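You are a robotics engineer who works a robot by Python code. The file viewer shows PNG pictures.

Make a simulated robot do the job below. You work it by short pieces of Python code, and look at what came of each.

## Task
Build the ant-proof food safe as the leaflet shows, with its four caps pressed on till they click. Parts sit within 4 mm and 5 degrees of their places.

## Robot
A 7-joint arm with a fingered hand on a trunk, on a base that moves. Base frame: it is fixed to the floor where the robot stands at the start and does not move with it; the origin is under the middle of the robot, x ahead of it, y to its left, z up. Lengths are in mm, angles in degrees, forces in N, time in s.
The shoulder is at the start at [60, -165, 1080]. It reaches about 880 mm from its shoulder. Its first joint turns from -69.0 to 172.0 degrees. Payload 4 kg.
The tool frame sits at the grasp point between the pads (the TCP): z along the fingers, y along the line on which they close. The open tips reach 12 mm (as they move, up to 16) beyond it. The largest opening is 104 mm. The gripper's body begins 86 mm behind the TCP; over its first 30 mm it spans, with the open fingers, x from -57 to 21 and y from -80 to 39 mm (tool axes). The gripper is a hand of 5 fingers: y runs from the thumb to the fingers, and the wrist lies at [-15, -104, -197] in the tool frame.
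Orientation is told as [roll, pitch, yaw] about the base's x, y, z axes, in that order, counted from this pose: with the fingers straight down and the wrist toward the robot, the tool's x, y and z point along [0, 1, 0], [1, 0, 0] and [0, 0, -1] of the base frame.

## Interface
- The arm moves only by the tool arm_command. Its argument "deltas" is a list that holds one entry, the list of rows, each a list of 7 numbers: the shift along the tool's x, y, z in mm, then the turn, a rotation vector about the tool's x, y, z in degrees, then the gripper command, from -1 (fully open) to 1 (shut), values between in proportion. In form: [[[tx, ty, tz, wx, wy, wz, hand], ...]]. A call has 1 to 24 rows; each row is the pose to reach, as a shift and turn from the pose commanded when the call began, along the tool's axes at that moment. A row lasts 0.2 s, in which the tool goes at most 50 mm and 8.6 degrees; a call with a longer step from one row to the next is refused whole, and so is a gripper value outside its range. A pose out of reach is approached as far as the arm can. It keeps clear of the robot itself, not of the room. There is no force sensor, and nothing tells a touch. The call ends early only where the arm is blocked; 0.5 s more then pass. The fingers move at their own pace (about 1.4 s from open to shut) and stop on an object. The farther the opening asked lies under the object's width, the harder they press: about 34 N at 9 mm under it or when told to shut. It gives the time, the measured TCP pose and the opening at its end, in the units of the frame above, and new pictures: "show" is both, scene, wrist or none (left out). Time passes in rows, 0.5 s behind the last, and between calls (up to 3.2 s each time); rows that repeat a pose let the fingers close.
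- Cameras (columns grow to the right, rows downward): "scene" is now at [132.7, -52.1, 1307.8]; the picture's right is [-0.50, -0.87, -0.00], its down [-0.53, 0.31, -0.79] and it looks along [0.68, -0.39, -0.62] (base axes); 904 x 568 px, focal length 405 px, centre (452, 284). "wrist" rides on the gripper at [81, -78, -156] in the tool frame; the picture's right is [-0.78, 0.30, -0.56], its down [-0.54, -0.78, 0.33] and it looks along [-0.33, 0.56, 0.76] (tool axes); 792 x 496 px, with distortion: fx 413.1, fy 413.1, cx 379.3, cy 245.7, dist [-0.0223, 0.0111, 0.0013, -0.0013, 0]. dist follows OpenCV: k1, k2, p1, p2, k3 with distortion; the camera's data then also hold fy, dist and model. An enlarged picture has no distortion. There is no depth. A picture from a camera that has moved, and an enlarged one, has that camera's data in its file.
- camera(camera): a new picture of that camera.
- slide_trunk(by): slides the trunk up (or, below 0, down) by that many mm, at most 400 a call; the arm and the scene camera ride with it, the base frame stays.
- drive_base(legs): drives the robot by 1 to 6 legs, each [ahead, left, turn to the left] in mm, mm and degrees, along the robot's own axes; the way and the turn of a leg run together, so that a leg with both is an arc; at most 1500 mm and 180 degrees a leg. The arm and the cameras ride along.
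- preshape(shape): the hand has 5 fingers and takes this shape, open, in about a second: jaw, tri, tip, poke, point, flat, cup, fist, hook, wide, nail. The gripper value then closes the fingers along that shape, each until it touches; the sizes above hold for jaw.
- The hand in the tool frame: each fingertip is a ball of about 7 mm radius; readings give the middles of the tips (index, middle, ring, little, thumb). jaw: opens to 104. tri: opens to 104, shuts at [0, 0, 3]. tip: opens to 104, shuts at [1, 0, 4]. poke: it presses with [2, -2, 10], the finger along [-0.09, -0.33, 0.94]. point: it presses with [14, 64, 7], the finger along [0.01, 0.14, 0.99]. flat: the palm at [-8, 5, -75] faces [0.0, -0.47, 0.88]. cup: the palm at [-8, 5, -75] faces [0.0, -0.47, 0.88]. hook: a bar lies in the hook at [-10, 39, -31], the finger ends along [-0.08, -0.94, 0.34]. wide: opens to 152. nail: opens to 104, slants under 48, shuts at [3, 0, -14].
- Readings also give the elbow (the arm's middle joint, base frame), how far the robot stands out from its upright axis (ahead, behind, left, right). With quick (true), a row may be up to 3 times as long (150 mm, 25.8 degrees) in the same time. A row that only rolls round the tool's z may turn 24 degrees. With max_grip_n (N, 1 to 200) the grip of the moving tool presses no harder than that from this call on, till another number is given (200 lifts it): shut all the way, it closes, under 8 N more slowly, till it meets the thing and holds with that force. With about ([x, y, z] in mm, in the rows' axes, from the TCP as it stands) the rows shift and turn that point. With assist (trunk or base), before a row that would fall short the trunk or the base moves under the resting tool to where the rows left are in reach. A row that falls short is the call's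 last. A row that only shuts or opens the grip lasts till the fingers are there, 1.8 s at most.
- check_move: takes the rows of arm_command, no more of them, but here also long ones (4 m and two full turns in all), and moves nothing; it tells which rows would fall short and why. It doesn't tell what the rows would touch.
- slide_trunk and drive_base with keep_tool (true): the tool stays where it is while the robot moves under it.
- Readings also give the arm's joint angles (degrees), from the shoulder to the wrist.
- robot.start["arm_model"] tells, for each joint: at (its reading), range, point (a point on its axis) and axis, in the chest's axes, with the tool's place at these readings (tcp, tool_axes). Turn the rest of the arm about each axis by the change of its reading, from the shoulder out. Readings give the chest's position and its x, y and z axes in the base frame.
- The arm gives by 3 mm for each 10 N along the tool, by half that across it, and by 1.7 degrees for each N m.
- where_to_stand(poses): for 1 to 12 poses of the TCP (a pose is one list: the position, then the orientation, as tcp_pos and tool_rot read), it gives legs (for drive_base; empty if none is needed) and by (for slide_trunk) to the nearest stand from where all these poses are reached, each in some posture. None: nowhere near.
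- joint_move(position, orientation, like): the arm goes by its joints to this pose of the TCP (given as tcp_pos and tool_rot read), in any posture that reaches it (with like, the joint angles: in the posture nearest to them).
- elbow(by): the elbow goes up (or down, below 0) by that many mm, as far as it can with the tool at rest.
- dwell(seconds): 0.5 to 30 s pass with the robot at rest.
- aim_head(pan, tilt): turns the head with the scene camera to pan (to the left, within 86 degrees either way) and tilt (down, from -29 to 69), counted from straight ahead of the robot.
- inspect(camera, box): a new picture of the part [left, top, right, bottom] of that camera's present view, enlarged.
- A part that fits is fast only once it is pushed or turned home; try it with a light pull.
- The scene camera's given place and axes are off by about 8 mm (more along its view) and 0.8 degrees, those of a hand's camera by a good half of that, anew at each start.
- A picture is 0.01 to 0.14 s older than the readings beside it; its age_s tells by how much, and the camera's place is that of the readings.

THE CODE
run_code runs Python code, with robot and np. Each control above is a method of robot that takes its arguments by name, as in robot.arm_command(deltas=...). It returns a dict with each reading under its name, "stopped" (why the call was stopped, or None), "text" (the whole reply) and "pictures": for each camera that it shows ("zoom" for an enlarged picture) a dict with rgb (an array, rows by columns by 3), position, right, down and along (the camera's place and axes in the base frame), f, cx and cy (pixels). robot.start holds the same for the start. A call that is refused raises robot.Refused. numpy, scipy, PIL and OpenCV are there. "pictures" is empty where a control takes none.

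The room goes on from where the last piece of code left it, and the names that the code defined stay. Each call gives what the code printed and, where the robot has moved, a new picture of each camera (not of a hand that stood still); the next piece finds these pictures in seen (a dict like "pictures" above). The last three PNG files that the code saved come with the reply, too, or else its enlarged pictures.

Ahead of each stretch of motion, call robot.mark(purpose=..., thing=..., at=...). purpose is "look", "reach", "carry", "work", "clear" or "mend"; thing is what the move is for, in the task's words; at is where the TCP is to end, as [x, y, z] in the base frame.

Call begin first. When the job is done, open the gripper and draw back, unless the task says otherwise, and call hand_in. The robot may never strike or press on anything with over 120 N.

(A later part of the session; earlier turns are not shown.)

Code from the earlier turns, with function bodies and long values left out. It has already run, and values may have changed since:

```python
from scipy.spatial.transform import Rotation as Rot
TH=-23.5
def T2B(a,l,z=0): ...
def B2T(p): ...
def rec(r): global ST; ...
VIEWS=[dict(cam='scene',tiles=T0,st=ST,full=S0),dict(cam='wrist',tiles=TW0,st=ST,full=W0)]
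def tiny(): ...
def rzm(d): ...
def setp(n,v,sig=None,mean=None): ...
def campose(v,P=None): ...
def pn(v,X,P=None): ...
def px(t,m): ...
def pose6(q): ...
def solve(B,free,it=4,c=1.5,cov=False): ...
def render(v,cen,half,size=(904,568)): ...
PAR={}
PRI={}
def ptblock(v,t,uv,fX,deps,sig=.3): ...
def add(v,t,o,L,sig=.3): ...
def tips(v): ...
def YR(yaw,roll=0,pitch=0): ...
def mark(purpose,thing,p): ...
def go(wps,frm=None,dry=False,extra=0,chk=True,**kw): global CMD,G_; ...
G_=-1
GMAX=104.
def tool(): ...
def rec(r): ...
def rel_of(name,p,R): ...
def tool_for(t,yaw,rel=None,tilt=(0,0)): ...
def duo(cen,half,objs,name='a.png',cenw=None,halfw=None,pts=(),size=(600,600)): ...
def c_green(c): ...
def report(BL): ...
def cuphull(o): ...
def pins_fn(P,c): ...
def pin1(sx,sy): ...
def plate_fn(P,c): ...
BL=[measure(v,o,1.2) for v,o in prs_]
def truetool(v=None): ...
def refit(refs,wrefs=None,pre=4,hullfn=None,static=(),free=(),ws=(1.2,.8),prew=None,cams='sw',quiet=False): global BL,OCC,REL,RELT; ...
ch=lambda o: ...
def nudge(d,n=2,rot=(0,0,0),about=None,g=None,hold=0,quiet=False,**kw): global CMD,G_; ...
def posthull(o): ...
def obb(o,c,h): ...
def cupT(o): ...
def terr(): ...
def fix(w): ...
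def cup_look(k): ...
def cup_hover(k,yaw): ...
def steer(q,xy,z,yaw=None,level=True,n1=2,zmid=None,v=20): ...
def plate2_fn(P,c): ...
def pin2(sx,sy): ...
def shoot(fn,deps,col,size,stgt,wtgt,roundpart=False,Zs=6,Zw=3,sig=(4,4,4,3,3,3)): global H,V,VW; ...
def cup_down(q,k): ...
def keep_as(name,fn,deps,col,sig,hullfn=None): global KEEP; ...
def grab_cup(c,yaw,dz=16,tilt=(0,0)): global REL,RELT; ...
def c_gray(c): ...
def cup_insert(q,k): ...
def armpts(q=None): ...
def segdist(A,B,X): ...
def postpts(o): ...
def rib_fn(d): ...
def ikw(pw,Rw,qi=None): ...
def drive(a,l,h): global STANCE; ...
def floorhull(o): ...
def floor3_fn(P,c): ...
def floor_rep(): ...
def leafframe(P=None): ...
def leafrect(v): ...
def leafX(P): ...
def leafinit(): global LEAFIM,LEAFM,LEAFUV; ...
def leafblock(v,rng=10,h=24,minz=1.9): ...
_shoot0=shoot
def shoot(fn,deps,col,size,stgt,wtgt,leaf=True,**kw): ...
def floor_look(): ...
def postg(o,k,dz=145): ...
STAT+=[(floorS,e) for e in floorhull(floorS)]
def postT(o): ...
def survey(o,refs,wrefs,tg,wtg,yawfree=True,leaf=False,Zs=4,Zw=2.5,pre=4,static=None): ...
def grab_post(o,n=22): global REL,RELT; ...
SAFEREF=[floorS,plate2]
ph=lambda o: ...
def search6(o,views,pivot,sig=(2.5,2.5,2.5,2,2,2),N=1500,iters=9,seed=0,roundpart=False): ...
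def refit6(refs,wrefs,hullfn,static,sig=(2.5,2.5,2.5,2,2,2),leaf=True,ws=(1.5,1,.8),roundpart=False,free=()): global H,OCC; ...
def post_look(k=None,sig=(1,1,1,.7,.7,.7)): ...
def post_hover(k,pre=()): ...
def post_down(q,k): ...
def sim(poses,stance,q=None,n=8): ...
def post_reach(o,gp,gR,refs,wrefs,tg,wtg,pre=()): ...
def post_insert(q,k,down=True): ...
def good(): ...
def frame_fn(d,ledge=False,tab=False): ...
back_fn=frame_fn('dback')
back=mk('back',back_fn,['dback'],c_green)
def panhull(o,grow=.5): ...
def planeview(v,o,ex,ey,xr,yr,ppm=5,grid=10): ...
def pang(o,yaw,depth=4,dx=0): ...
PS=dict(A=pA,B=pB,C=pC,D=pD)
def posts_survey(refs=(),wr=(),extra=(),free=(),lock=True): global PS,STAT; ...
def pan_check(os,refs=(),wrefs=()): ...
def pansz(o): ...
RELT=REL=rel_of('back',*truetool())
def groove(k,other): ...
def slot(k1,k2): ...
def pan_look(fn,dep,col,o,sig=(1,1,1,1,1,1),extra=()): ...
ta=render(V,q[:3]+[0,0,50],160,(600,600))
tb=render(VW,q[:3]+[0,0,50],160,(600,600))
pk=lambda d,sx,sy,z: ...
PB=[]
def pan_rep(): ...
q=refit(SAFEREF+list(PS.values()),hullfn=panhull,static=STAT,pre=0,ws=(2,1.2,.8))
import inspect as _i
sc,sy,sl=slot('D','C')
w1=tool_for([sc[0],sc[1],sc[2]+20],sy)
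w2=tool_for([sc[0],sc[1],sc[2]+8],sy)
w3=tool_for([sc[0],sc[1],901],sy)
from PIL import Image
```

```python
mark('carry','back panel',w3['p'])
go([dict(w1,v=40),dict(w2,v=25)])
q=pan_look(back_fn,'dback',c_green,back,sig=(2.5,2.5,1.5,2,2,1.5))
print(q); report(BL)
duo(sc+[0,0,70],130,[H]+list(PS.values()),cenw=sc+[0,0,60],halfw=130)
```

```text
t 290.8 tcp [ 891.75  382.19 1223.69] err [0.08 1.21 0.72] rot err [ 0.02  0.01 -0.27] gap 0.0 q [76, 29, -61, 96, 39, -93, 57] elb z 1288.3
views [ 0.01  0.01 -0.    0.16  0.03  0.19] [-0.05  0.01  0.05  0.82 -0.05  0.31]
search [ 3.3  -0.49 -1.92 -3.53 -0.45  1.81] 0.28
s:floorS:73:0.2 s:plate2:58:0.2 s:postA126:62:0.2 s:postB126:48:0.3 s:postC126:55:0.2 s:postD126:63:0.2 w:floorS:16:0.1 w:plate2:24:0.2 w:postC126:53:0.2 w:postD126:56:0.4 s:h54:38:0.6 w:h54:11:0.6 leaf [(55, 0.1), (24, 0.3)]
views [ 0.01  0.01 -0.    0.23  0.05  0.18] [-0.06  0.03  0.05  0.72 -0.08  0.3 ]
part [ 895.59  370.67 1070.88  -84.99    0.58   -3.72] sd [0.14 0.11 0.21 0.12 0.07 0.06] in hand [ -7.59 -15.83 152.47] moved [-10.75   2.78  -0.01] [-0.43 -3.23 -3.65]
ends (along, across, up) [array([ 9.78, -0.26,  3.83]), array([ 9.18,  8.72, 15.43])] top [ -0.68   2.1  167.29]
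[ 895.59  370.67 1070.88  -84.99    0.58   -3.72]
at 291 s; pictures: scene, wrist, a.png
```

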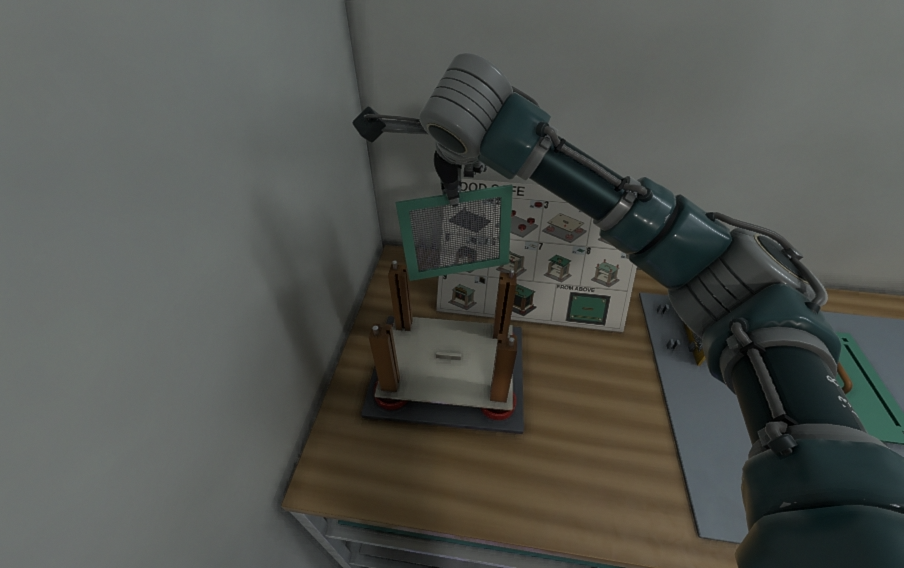

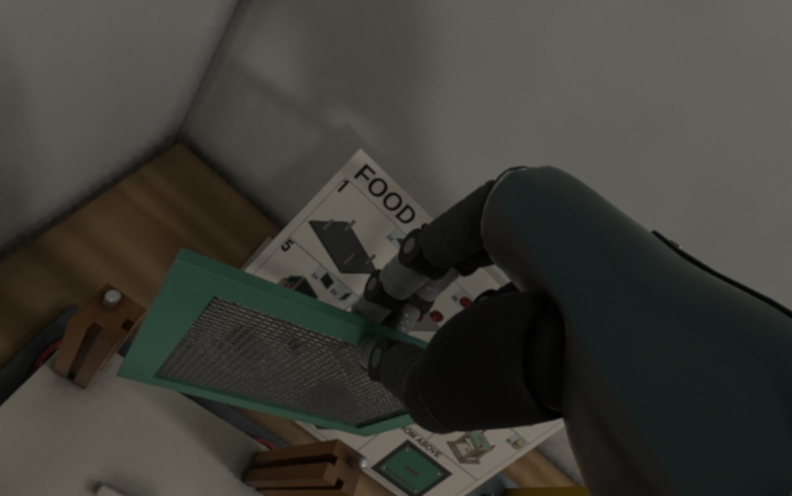

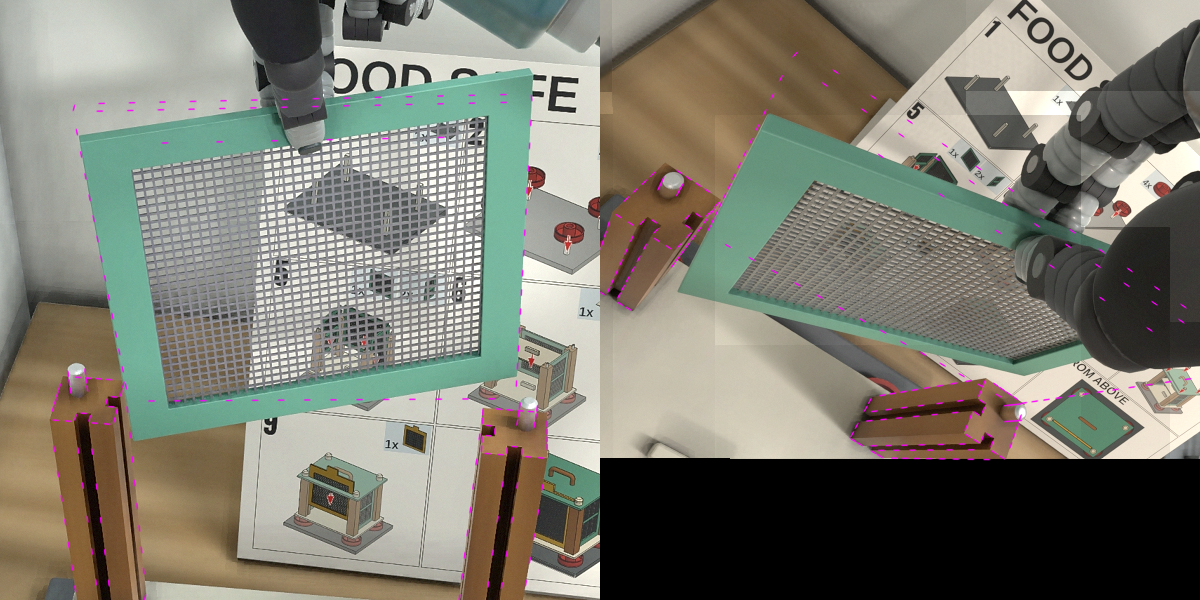

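```python
print(ST['fingertips'],ST['finger_gap'],tool())
pt,Rt=tool()
Rb=rzm(TH) if 'TH' in globals() else None
def tips_tool():
    p,R=tool()
    return np.array([R.T@(toT(np.array(f))-p) for f in ST['fingertips']]) if 'toT' in globals() else None
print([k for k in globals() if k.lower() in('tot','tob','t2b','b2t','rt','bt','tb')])
r1=robot.inspect(camera='wrist',box=[320,250,480,390]); Image.fromarray(r1['pictures']['zoom']['rgb']).save('z1.png')
r2=robot.inspect(camera='scene',box=[385,160,535,290]); Image.fromarray(r2['pictures']['zoom']['rgb']).save('z2.png')
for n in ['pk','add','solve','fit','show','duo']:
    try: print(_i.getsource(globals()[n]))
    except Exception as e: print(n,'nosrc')
print(PAR['dback'],PAR['dside'],PAR['ddoor'])
```

```text
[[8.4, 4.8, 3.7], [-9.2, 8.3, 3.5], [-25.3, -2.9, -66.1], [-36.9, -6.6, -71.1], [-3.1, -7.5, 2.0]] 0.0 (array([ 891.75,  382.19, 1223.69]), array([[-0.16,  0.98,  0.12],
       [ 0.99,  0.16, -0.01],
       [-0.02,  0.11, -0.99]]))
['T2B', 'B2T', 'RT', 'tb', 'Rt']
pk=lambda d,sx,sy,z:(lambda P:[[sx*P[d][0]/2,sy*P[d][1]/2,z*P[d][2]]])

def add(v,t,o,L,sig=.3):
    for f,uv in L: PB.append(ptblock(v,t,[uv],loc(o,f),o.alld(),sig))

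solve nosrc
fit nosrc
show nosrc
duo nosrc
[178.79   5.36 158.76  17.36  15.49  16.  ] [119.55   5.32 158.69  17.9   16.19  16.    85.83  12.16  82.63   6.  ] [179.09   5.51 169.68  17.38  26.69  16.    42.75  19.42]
at 291 s; pictures: z1.png, z2.png
```

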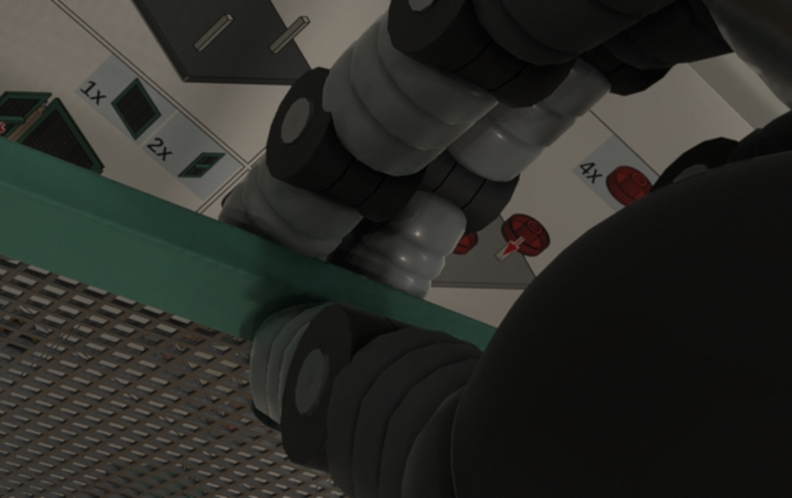

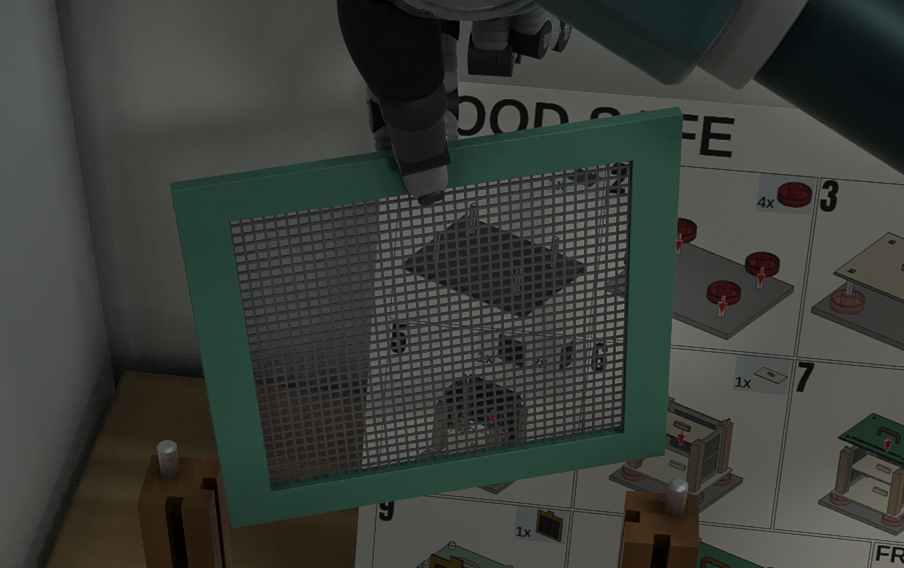

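```python
def refit_pan(q0,sig=(2.5,2.5,1.5,2,2,1.5)):
    setp(H.name,q0,[30,30,30,20,20,20])
    ps=list(PS.values())
    q=refit6(SAFEREF+ps,None,panhull,STAT,sig);pan_rep();return q
# corners by hand from the enlarged pictures
zs=r2['pictures']['zoom']
def zray(z,u,v):
    d=np.array(z['along'])+np.array(z['right'])*(u-z['cx'])/z['f']+np.array(z['down'])*(v-z['cy'])/z['f'];return np.array(z['position']),d/np.linalg.norm(d)
print(T2B,B2T)
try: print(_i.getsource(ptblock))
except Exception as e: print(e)
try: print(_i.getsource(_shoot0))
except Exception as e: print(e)
print(V.keys(),VW.keys())
print(V['full'].keys())
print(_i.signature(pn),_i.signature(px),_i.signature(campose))
```

```text
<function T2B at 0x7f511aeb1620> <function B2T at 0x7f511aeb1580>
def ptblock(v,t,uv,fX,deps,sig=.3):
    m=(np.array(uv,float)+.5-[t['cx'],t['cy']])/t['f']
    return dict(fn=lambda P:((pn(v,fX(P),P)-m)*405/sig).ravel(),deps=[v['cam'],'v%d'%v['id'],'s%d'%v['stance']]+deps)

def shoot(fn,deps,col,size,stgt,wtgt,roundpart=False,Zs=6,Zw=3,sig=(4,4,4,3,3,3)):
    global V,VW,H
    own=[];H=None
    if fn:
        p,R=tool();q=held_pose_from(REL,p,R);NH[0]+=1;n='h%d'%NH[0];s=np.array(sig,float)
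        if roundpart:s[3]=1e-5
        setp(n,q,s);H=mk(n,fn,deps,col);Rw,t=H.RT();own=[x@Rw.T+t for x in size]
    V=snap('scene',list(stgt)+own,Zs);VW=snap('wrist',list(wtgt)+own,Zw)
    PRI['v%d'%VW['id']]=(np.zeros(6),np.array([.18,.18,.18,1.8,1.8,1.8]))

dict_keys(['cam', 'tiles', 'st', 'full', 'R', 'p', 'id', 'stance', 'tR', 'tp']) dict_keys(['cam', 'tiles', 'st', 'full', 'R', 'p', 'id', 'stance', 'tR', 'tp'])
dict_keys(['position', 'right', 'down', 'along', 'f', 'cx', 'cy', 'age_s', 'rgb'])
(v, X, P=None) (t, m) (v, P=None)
at 291 s; pictures: none, as the robot has not moved
```

```python
from scipy.optimize import least_squares
def pan_from_corners(dep,obs,q0):
    # obs: (view, tile, uv, local point)
    def res(q):
        R,t=pose6(q);out=[]
        for v,tl,uv,X in obs:
            out+=list(px(tl,pn(v,(R@np.array(X,float)+t)[None]))[0]-uv)
        return np.array(out)
    s=least_squares(res,q0);print(s.x.round(2),s.fun.round(1));return s.x
L,T_,Hh=PAR['dback'][:3]
def f2(u,v,box,W): # zoom px -> full px
    k=(box[2]-box[0])/W;return np.array([box[0]+u*k,box[1]+v*k])
print(zs['f'],zs['cx'],zs['cy'],V['full']['f'],V['full']['cx'])
def z2f(z,full,u,v):
    d=np.array(z['along'])+np.array(z['right'])*(u-z['cx'])/z['f']+np.array(z['down'])*(v-z['cy'])/z['f']
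    return np.array([d@full['right']/(d@full['along'])*full['f']+full['cx'],d@full['down']/(d@full['along'])*full['f']+full['cy']])
F=V['full']
obs=[(V,F,z2f(zs,F,173,189),[-L/2,-T_/2,Hh]),(V,F,z2f(zs,F,682,113),[L/2,-T_/2,Hh]),(V,F,z2f(zs,F,233,527),[-L/2,-T_/2,0]),(V,F,z2f(zs,F,665,455),[L/2,-T_/2,0]),
     (VW,VW['full'],np.array([118,376.]),[-L/2,-T_/2,0]),(VW,VW['full'],np.array([182,248.]),[-L/2,T_/2,Hh])]
q0=pan_from_corners('dback',obs,PAR[H.name])
q=refit_pan(q0,sig=(1.5,1.5,1.5,1,1,1))
duo(sc+[0,0,70],130,[H]+list(PS.values()),cenw=sc+[0,0,60],halfw=130)
```

```text
1767.6 417.0 541.8 404.6 452.0
[ 890.89  365.81 1070.05  -71.94   -1.96   -3.65] [-0.4  0.3 -0.   0.1  0.3 -0.2  0.2 -0.2 -0.2 -0.   0.1  0. ]
views [ 0.01  0.01 -0.    0.21  0.04  0.18] [-0.05  0.02  0.05  0.78 -0.    0.29]
search [ 2.23 -0.35  0.11  0.1  -0.02  2.13] 0.31
s:floorS:73:0.2 s:plate2:58:0.2 s:postA126:62:0.2 s:postB126:48:0.3 s:postC126:55:0.2 s:postD126:63:0.2 w:floorS:16:0.1 w:plate2:24:0.2 w:postC126:62:0.1 w:postD126:56:0.4 s:h54:43:0.7 w:h54:15:0.8 leaf [(55, 0.1), (24, 0.3)]
views [ 0.01  0.   -0.    0.25  0.02  0.17] [-0.05  0.04  0.05  0.66 -0.02  0.28]
part [ 897.42  370.64 1072.01  -82.41    0.38   -3.64] sd [0.14 0.09 0.22 0.13 0.07 0.06] in hand [ -7.94 -13.89 151.54] moved [-0.35  1.94 -0.92] [ 0.15  0.38 -2.56]
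ends (along, across, up) [array([10.16, -2.45,  5.07]), array([ 8.99, 14.56, 16.44])] top [ -0.33   4.05 168.43]
at 291 s; pictures: a.png
```

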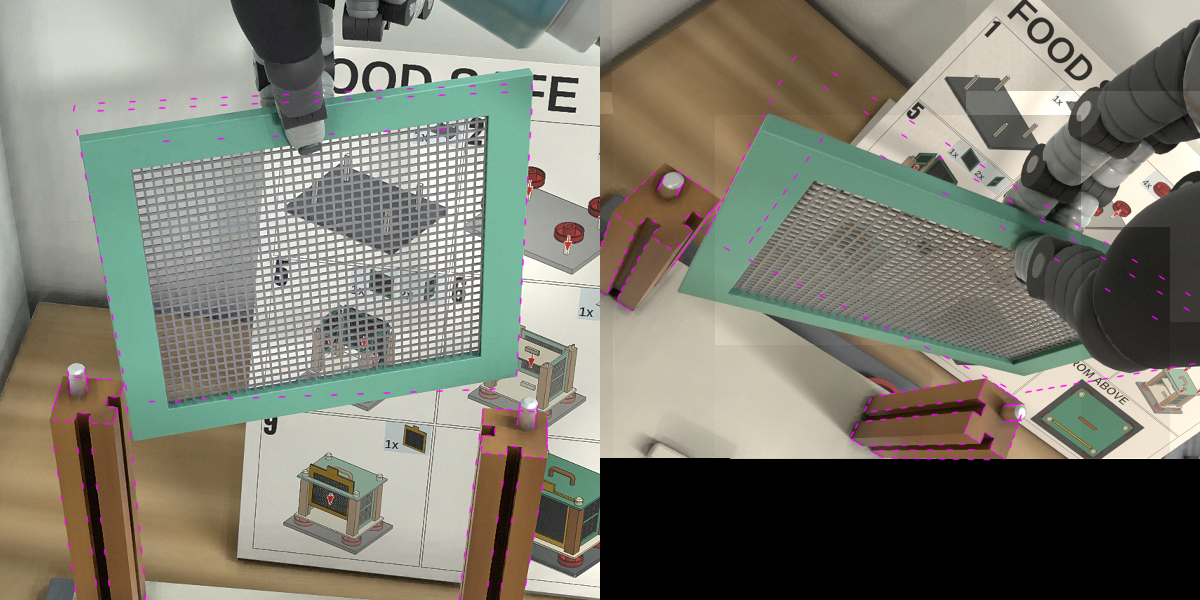

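```python
def refit_pan(q0,sig=(1.5,1.5,1.5,1,1,1),hullfn=None,refs=None):
    global REL,RELT
    setp(H.name,q0,[10,10,10,8,8,8])
    REL=rel_of(H.name,*tool());RELT=rel_of(H.name,*truetool())
    ps=list(PS.values())
    q=refit6(SAFEREF+ps if refs is None else refs,None,hullfn or panhull,STAT,sig);pan_rep();return q
q=refit_pan(q0)
print(RELT)
duo(sc+[0,0,70],130,[H]+list(PS.values()),cenw=sc+[0,0,60],halfw=130)
```

```text
views [ 0.01  0.01 -0.    0.21  0.04  0.18] [-0.05  0.02  0.05  0.78  0.    0.3 ]
search [0.24 0.75 0.36 0.34 0.18 0.4 ] 0.84
s:floorS:73:0.2 s:plate2:58:0.2 s:postA126:62:0.2 s:postB126:50:0.4 s:postC126:55:0.3 s:postD126:62:0.2 w:floorS:16:0.1 w:plate2:24:0.3 w:postC126:62:0.2 w:postD126:54:0.4 s:h54:82:0.8 w:h54:74:0.6 leaf [(55, 0.1), (24, 0.1)]
views [-0.01  0.02 -0.01  0.03 -0.16  0.21] [-0.01  0.02  0.08  0.79  0.35  0.26]
part [ 890.18  367.57 1070.71  -71.34   -2.11   -3.19] sd [0.07 0.05 0.11 0.04 0.04 0.03] in hand [ -9.69 -21.57 151.94] moved [ 1.93 -0.28 -0.81] [ 0.24  0.46 -0.53]
ends (along, across, up) [array([ 16.24, -26.81,   4.48]), array([ 8.51, 24.21, 14.43])] top [  2.29   1.77 167.11]
(array([[-0.99,  0.17,  0.04],
       [ 0.17,  0.98,  0.14],
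       [-0.01,  0.15, -0.99]]), array([ -9.69, -21.57, 151.94]))
at 291 s; pictures: a.png
```

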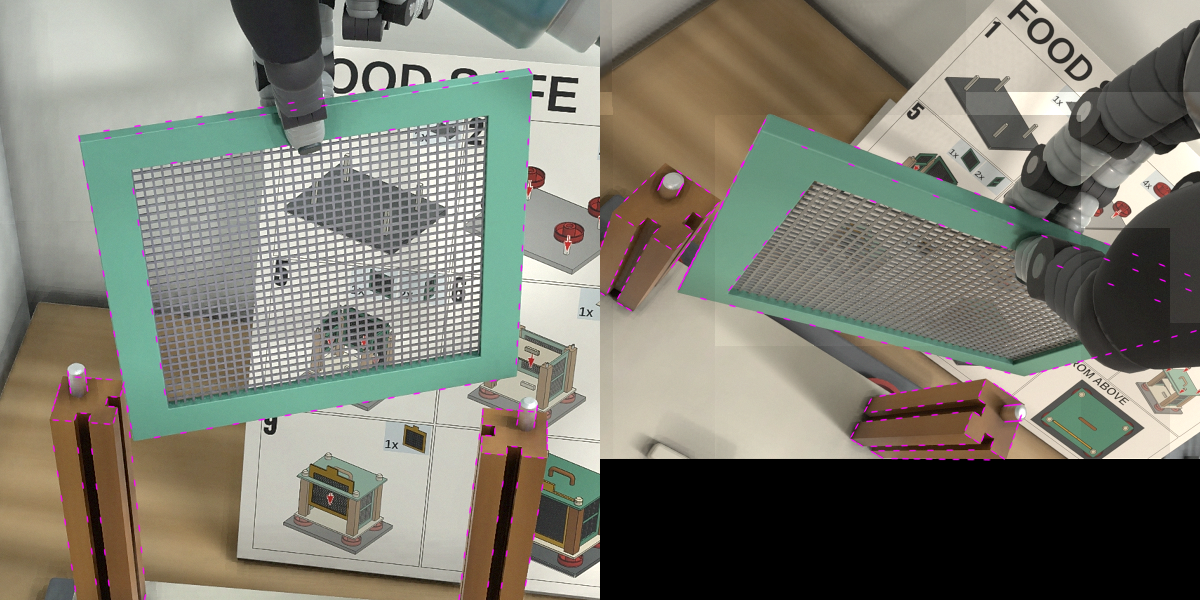

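```python
for v in VIEWS[-14:]:
    if v['cam']=='wrist': print(v['id'],v['st']['time'],v['st']['finger_gap'],np.array(v['st']['fingertips'])[[0,1,4]].tolist())
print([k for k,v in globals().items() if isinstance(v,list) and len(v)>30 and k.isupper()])
r=robot.camera(camera='wrist');print({k:v for k,v in r.items() if k not in('pictures','text')})
print(robot.start['text'][:3000])
```

```text
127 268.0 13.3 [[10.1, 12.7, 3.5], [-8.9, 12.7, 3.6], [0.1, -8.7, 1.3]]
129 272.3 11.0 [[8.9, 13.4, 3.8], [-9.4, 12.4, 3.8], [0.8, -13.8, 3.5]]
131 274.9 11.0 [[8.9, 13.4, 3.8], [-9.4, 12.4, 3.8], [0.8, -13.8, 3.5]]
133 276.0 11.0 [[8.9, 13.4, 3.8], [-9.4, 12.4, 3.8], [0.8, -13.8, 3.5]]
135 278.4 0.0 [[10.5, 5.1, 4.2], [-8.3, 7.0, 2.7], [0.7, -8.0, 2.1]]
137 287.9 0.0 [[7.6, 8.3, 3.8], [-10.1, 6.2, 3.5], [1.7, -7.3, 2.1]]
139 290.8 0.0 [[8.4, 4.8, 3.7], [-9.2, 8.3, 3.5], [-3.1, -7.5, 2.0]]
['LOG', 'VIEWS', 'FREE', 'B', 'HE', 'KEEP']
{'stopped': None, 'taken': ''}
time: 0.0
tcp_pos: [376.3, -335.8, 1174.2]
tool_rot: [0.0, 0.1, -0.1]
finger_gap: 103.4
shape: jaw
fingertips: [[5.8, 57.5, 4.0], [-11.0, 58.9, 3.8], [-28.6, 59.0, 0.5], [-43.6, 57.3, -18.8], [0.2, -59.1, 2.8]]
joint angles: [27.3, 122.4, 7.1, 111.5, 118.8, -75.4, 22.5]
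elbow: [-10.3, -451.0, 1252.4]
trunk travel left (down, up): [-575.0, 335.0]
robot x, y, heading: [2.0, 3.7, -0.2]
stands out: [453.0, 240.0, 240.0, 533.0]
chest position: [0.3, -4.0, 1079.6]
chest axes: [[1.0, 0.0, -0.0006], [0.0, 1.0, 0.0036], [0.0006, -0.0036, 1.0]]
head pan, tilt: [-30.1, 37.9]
at 291 s; pictures: none, as the robot has not moved
```

```python
mark('mend','back panel',[891,380,1240])
w=tool_for([sc[0],sc[1],sc[2]+24],sy+4,tilt=(-2,0));print(w['p'],Rot.from_matrix(w['R']@YR(0).T).as_rotvec(degrees=True))
p,R=tool()
go([dict(p=p+[0,0,12],R=R,v=30),dict(w,v=20)],max_grip_n=12)
print(np.array(ST['fingertips'])[[0,1,4]].tolist(),ST['finger_gap'])
q=pan_look(back_fn,'dback',c_green,back,sig=(4,4,1.5,5,3,2))
duo(sc+[0,0,80],130,[H]+list(PS.values()),cenw=sc+[0,0,70],halfw=130)
```

```text
[ 896.36  385.39 1238.75] [ 1.61 -6.21 -3.52]
t 295.5 tcp [ 897.93  383.42 1237.95] err [ 1.57 -1.97 -0.8 ] rot err [ 0.09 -0.27  0.21] gap 2.4 q [78, 26, -60, 93, 36, -101, 67] elb z 1292.7
[[9.1, 6.0, 3.6], [-8.7, 7.1, 2.6], [-1.5, -8.2, 3.7]] 2.4
views [ 0.01  0.01 -0.    0.19  0.16  0.09] [-0.01  0.14 -0.23 -0.48  0.64 -1.37]
search [-1.02  1.83 -1.    3.1  -5.51 -6.22] 0.8
s:floorS:73:0.2 s:plate2:58:0.2 s:postA126:62:0.2 s:postB126:48:0.4 s:postC126:55:0.3 s:postD126:63:0.2 w:floorS:25:0.2 w:plate2:45:0.3 w:postC126:72:0.2 w:postD126:55:0.3 s:h55:76:0.5 w:h55:61:0.5 leaf [(55, 0.1), (18, 0.2)]
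views [ 0.    0.02 -0.01  0.07 -0.02  0.1 ] [ 0.02  0.11 -0.2  -0.31  0.96 -1.32]
part [ 905.06  388.4  1084.52  -89.73    3.82    2.55] sd [0.08 0.06 0.12 0.04 0.03 0.03] in hand [  1.01  -9.03 154.12] moved [10.7  12.54  2.18] [-5.44  2.64  6.43]
ends (along, across, up) [array([-7.77, 17.08, 27.25]), array([-8.03, 11.6 , 19.3 ])] top [ -1.22   3.6  180.77]
at 296 s; pictures: scene, wrist, a.png
```

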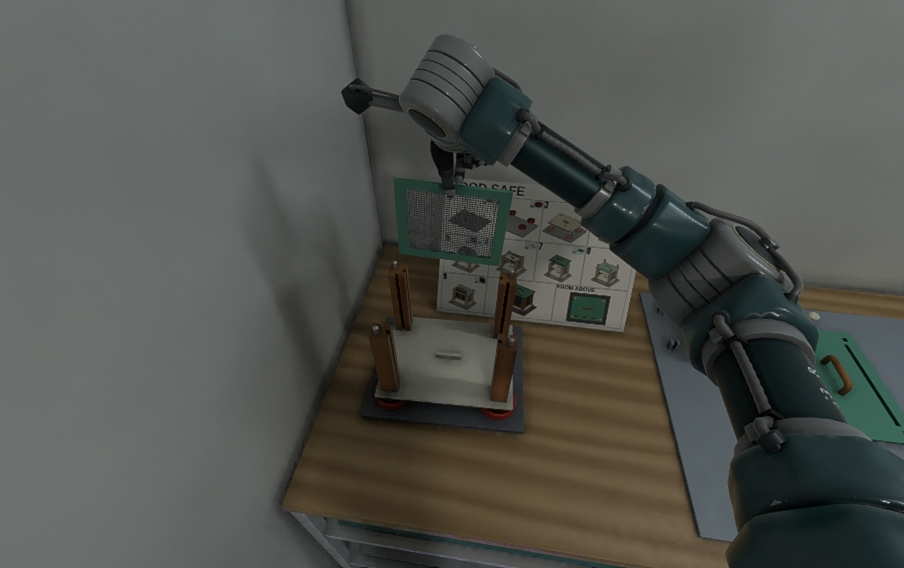

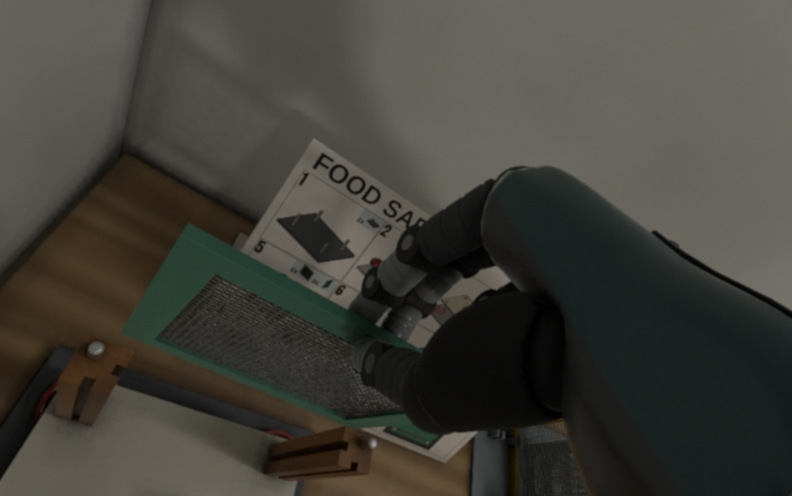

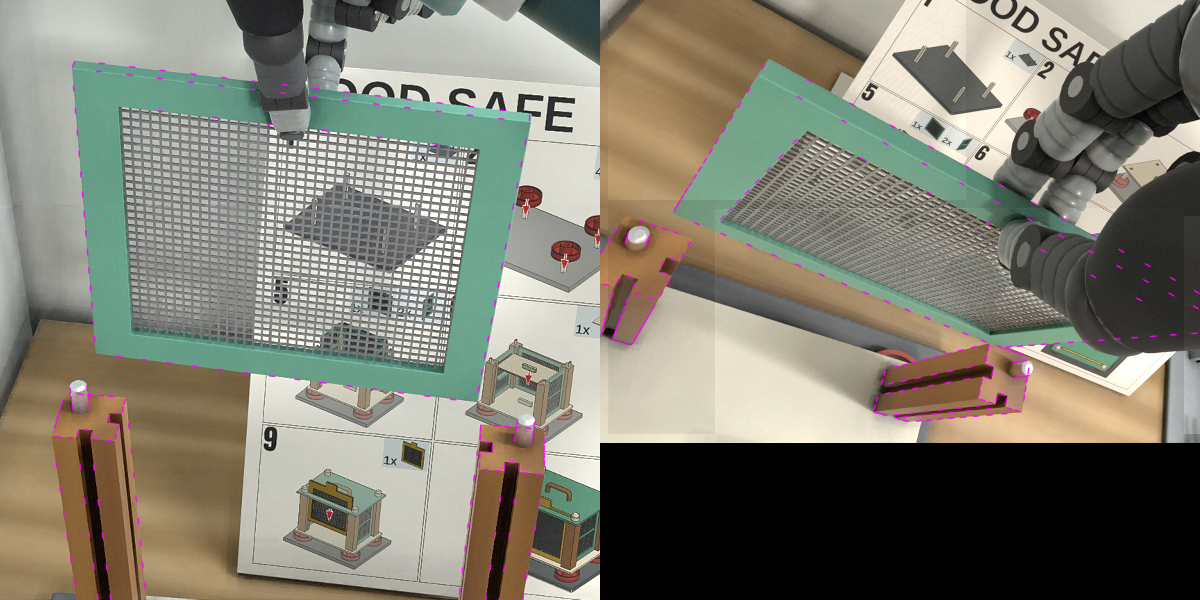

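```python
mark('carry','back panel',[891,380,1056])
go([dict(tool_for([sc[0],sc[1],sc[2]+20],sy),v=20),dict(tool_for([sc[0],sc[1],sc[2]+9],sy),v=20)])
print(np.array(ST['fingertips'])[[0,1,4]].tolist(),ST['finger_gap'])
q=pan_look(back_fn,'dback',c_green,back,sig=(2.5,2.5,1.5,3,2,1.5))
duo(sc+[0,0,70],130,[H]+list(PS.values()),cenw=sc+[0,0,60],halfw=130)
```

```text
t 298.2 tcp [ 895.14  382.96 1224.37] err [1.11 0.98 0.49] rot err [-0.13  0.07 -0.1 ] gap 2.4 q [78, 25, -61, 91, 39, -101, 64] elb z 1296.9
[[9.1, 6.0, 3.6], [-8.7, 7.1, 2.6], [-1.5, -8.2, 3.7]] 2.4
views [ 0.01  0.01 -0.    0.18  0.1   0.03] [-0.05 -0.    0.03  0.44  1.11 -0.81]
search [ 0.14 -0.2  -0.26  0.16 -0.16 -0.3 ] 0.8
s:floorS:73:0.2 s:plate2:58:0.2 s:postA126:62:0.2 s:postB126:48:0.4 s:postC126:54:0.2 s:postD126:61:0.2 w:floorS:27:0.2 w:plate2:20:0.2 w:postC126:45:0.2 w:postD126:52:0.3 s:h56:76:0.6 w:h56:56:0.6 leaf [(56, 0.1), (20, 0.1)]
views [ 0.    0.02 -0.01  0.05 -0.06  0.04] [-0.01 -0.02  0.05  0.57  1.48 -0.77]
part [ 892.01  380.97 1070.42  -88.42    0.      0.24] sd [0.08 0.07 0.12 0.04 0.04 0.04] in hand [  1.43  -8.86 154.  ] moved [ 0.42  0.17 -0.12] [-0.06  0.11  0.28]
ends (along, across, up) [array([-0.94,  1.85,  9.54]), array([-0.95,  0.21,  8.8 ])] top [ -0.29   1.02 167.17]
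at 298 s; pictures: scene, wrist, a.png
```

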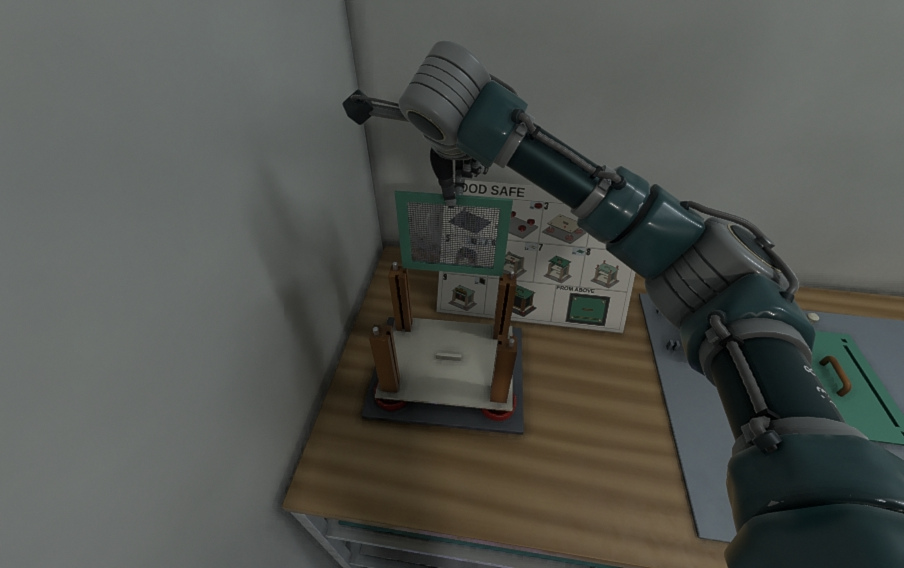

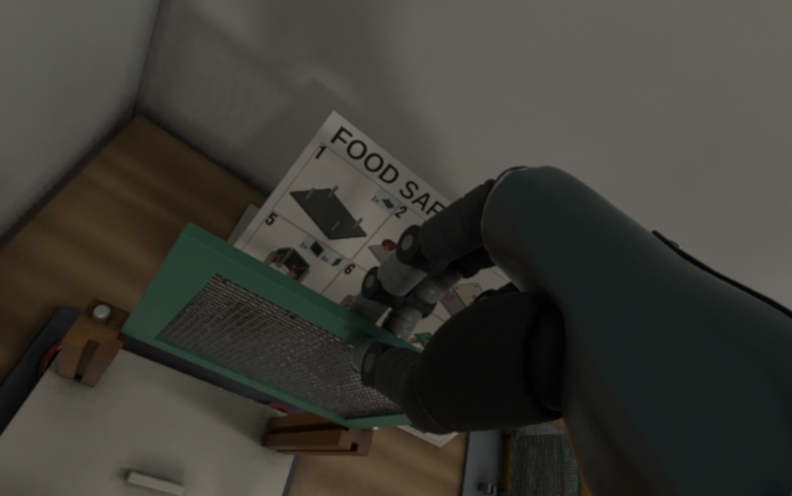

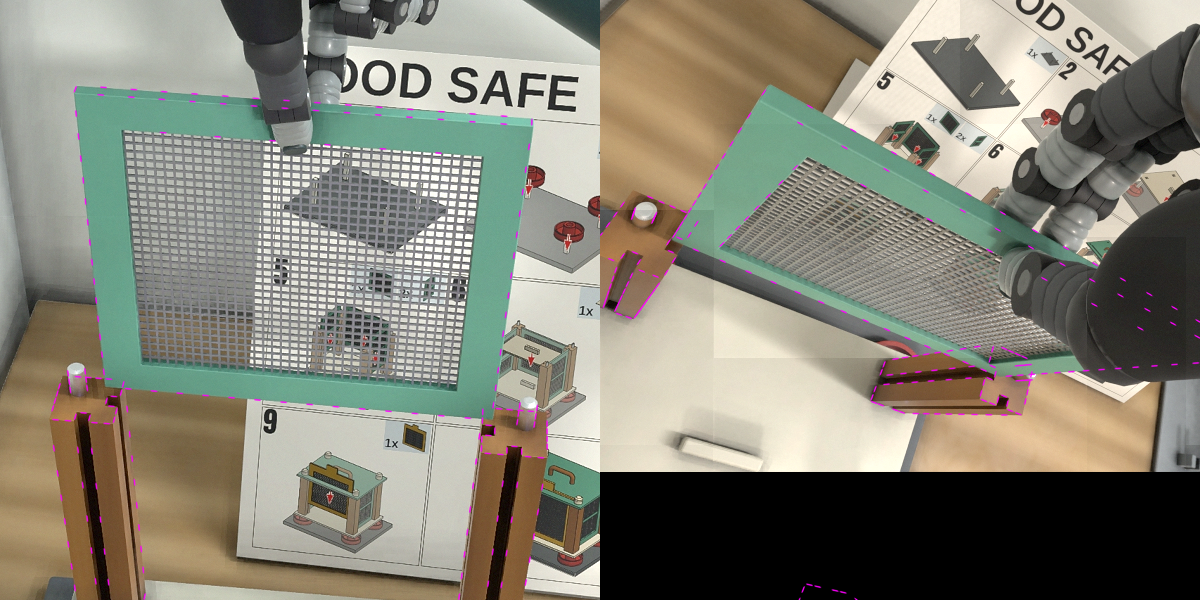

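```python
print(PRI['dback'])
PRI['dback']=(PAR['dback'].copy(),np.array([1,.5,1,1,1,1.]))
ps=list(PS.values())
q=refit6(SAFEREF+ps,None,panhull,STAT,(1,1,1,.5,.5,.5),free=['dback']);pan_rep();print(PAR['dback'])
L=PAR['dback'][0];R_,t_=H.RT()
e0=t_+R_@[-L/2,0,0];e1=t_+R_@[L/2,0,0]
duo(e0,22,[H]+ps,name='a.png',cenw=e0,halfw=22);duo(e1,22,[H]+ps,name='b.png',cenw=e1,halfw=22)
```

```text
(array([178. ,   5. , 158.5,  16. ,  16. ,  16. ]), array([2., 1., 2., 3., 3., 0.]))
views [ 0.01  0.01 -0.    0.19  0.1   0.03] [-0.05 -0.01  0.03  0.44  1.1  -0.8 ]
search [ 0.16 -0.3  -0.42  0.05 -0.11 -0.03] 0.81
s:floorS:73:0.2 s:plate2:58:0.2 s:postA126:62:0.2 s:postB126:48:0.3 s:postC126:54:0.2 s:postD126:61:0.2 w:floorS:27:0.1 w:plate2:20:0.2 w:postC126:45:0.2 w:postD126:52:0.2 s:h56:76:0.2 w:h56:53:0.2 leaf [(56, 0.1), (20, 0.1)]
views [ 0.01  0.01 -0.01  0.12  0.12  0.04] [-0.05 -0.03  0.03  0.6   1.1  -0.77]
part [ 892.26  380.67 1070.31  -88.41   -0.14    0.22] sd [0.1  0.06 0.15 0.04 0.06 0.03] in hand [  1.09  -8.67 154.26] moved [-0.34  0.19  0.27] [ 0.09 -0.01 -0.01]
ends (along, across, up) [array([-0.64,  2.09,  9.39]), array([-0.65,  0.44,  8.72])] top [ -0.04   1.64 167.05]
[179.68   5.55 158.18  17.88  15.38  16.  ]
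at 298 s; pictures: a.png, b.png
```

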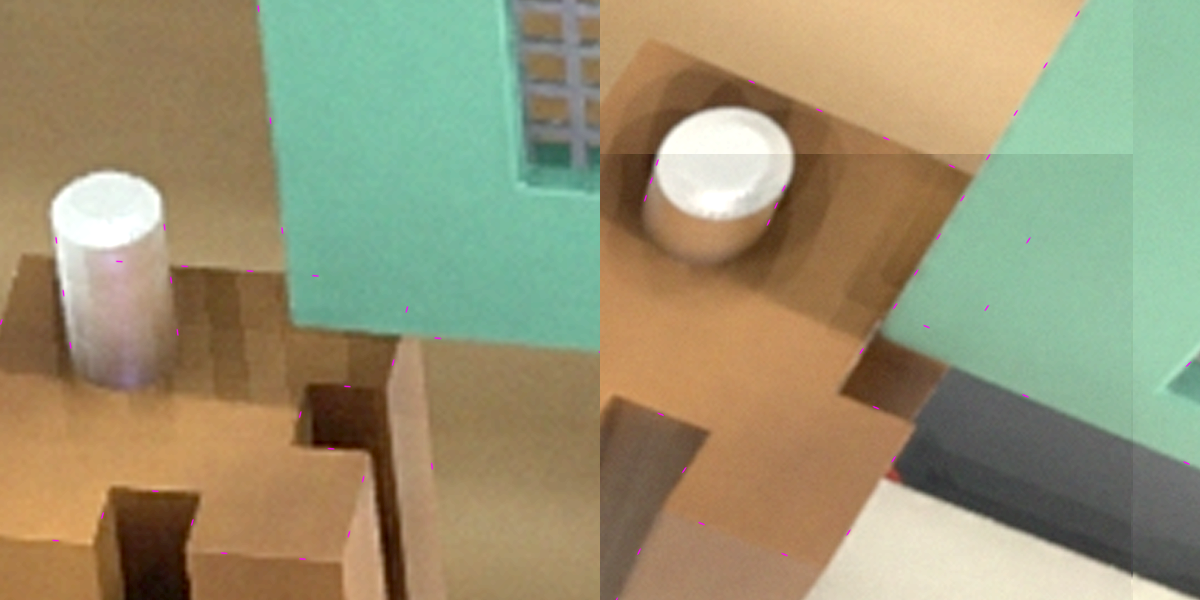

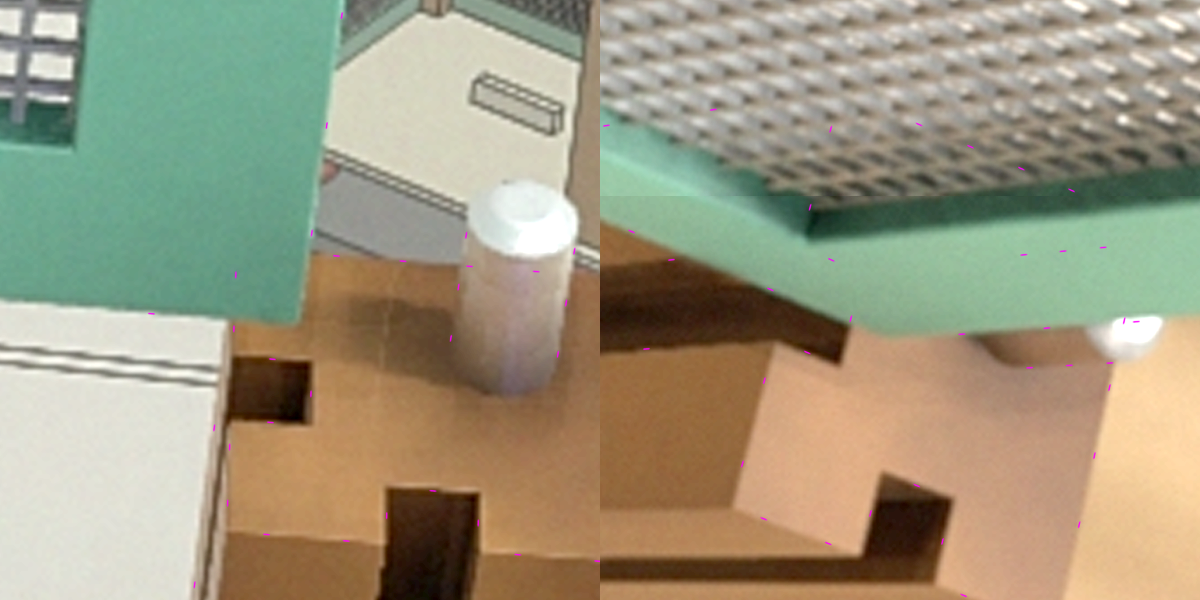

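```python
steer(q,sc[:2],sc[2]+2.5,yaw=sy,v=15)
q=pan_look(back_fn,'dback',c_green,back,sig=(1,1,1,.7,.5,.5))
```

```text
t 299.1 tcp [ 892.93  383.46 1217.1 ] err [-0.55  0.6  -0.72] rot err [ 0.37  0.31 -0.01] gap 2.4 q [77, 26, -61, 92, 38, -100, 64] elb z 1290.8
views [ 0.02  0.01 -0.    0.17  0.18 -0.07] [ 0.01  0.11 -0.01  1.01  1.38 -1.07]
search [ 0.16 -0.18 -0.11  0.06 -0.1   0.05] 0.82
s:floorS:73:0.1 s:plate2:58:0.2 s:postA126:61:0.2 s:postB126:47:0.2 s:postC126:53:0.2 s:postD126:57:0.2 w:floorS:28:0.1 w:plate2:19:0.1 w:postC126:55:0.3 w:postD126:50:0.2 s:h57:75:0.3 w:h57:53:0.2 leaf [(55, 0.1), (20, 0.1)]
views [ 0.02  0.01 -0.    0.16  0.18 -0.09] [ 0.01  0.1  -0.    1.09  1.41 -1.04]
part [ 889.98  380.63 1063.59  -87.85   -0.21    0.28] sd [0.08 0.06 0.12 0.04 0.04 0.03] in hand [  1.1   -8.62 154.36] moved [0.01 0.05 0.1 ] [ 0.01  0.   -0.04]
ends (along, across, up) [array([-0.69, -1.09,  2.78]), array([-0.69, -0.95,  1.9 ])] top [  0.08  -0.45 160.34]
at 299 s; pictures: scene, wrist, 1526_zoom.png, 1527_zoom.png, 1528_zoom.png
```

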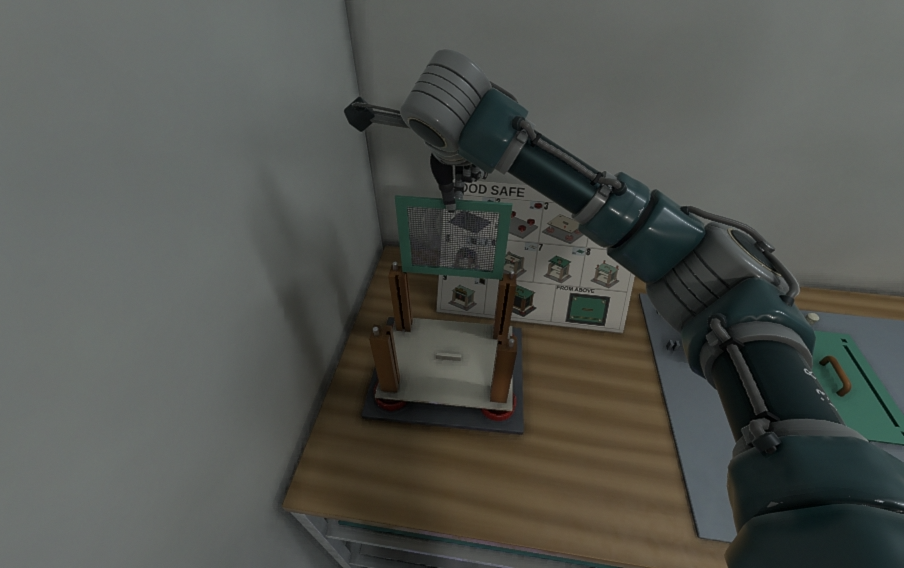

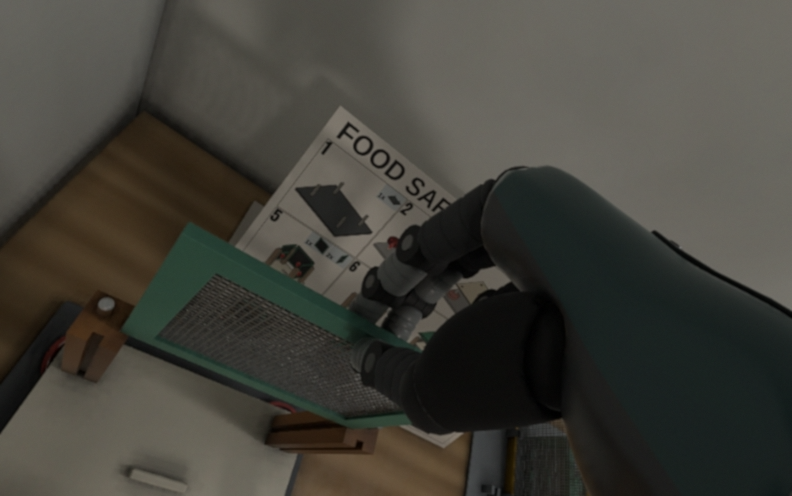

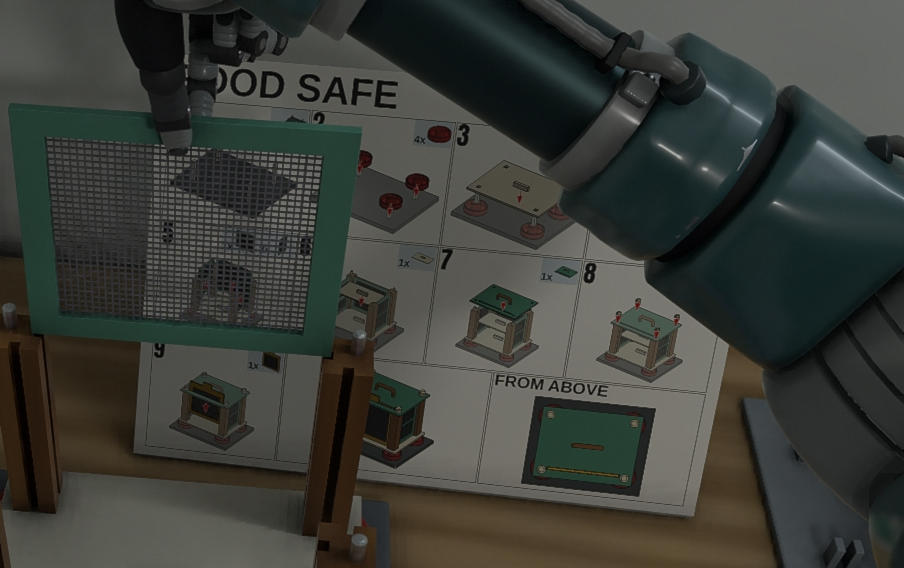

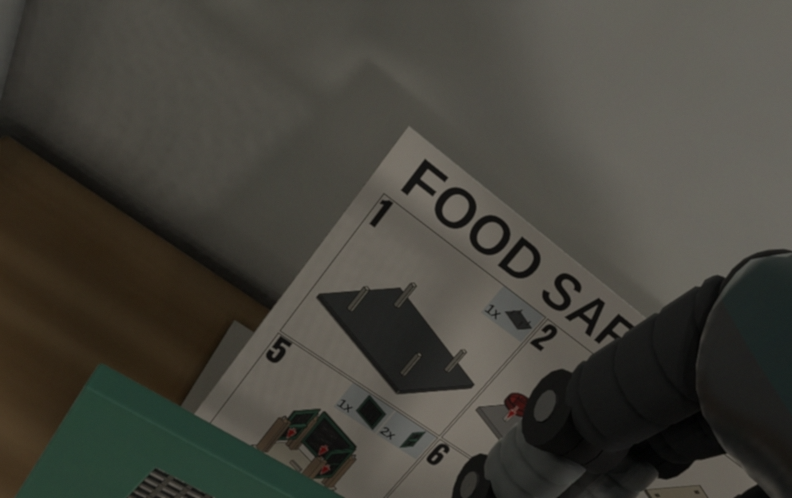

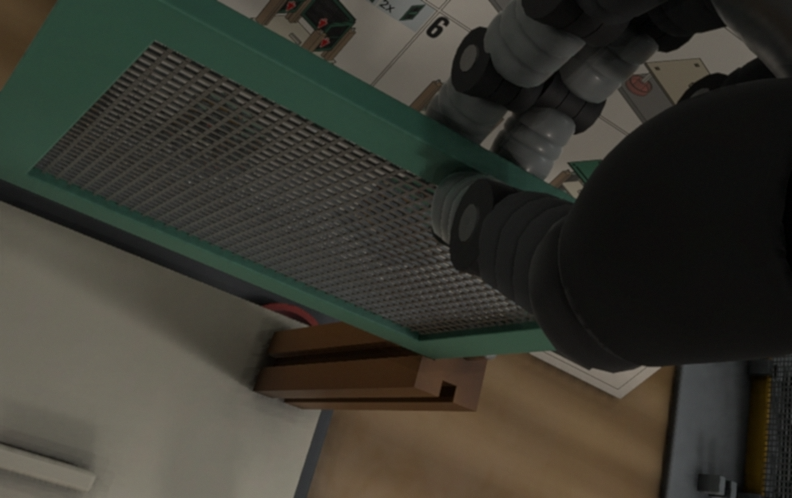

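```python
def path(ds,g=1,rots=None,**kw):
    """rows as offsets (T frame) from the commanded pose"""
    p,R=tool();rows=[]
    for i,d in enumerate(ds):
        w=np.zeros(3) if rots is None else R.T@np.array(rots[i],float)
        gi=g[i] if np.ndim(g) else g
        rows.append([float(x) for x in list(R.T@np.array(d,float))+list(w)+[gi]])
    r=robot.arm_command(deltas=[rows],**kw);rec(r)
    p2,_=tool();print('t',ST['time'],'moved',(p2-p).round(2),'gap',ST['finger_gap'],'stopped',r['stopped']);return r
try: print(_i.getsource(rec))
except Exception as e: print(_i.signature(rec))
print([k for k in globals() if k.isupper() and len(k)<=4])
```

```text
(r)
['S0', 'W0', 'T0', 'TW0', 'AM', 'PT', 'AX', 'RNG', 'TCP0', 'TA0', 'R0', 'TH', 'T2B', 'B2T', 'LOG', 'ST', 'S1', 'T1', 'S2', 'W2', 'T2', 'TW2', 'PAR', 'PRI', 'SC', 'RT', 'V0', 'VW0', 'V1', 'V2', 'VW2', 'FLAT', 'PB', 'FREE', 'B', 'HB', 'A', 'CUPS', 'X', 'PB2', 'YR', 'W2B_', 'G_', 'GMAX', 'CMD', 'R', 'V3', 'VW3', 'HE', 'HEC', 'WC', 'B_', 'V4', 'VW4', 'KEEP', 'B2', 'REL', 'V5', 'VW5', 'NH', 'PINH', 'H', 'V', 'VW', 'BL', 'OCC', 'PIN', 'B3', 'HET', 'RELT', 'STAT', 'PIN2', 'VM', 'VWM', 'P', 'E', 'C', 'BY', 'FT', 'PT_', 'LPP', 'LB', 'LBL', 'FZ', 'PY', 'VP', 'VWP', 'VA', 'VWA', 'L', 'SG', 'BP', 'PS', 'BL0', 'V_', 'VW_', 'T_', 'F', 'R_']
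at 299 s; pictures: none, as the robot has not moved
```

```python
print(CMD,G_,GMAX)
path([[0.8,-0.5,-0.8],[0.9,-0.6,-2.0],[0.9,-0.6,-4.2],[0.9,-0.6,-6.5]])
q=pan_look(back_fn,'dback',c_green,back,sig=(1.2,1.2,2,.7,.7,1));tiny()
```

```text
(array([ 893.48,  382.86, 1217.82]), array([[ 0.02,  1.  ,  0.05],
       [ 1.  , -0.02, -0.02],
       [-0.02,  0.05, -1.  ]])) 1.0 104.0
t 300.2 moved [-0.84 -1.52 -7.73] gap 2.4 stopped None
views [ 0.01  0.01  0.    0.3   0.14 -0.01] [-0.01  0.04 -0.02  0.34 -0.53 -1.18]
search [ 0.06 -0.05 -0.1  -0.05 -0.24  0.05] 0.81
s:floorS:73:0.1 s:plate2:58:0.2 s:postA126:62:0.2 s:postB126:49:0.3 s:postC126:53:0.2 s:postD126:56:0.2 w:floorS:27:0.1 w:plate2:19:0.1 w:postC126:58:0.2 w:postD126:51:0.2 s:h58:76:0.2 w:h58:47:0.3 leaf [(54, 0.1), (22, 0.1)]
views [ 0.01  0.01  0.    0.29  0.12 -0.02] [ 0.    0.04 -0.01  0.35 -0.47 -1.19]
part [ 890.55  380.74 1056.1   -87.88   -0.07    0.23] sd [0.08 0.06 0.11 0.04 0.04 0.03] in hand [  1.01  -8.34 154.36] moved [-0.09  0.28  0.  ] [-0.12 -0.03 -0.04]
ends (along, across, up) [array([-0.78, -0.46, -4.79]), array([-0.78, -0.43, -5.51])] top [ -0.15  -0.24 152.85]
at 300 s; pictures: scene, wrist, t.png
```

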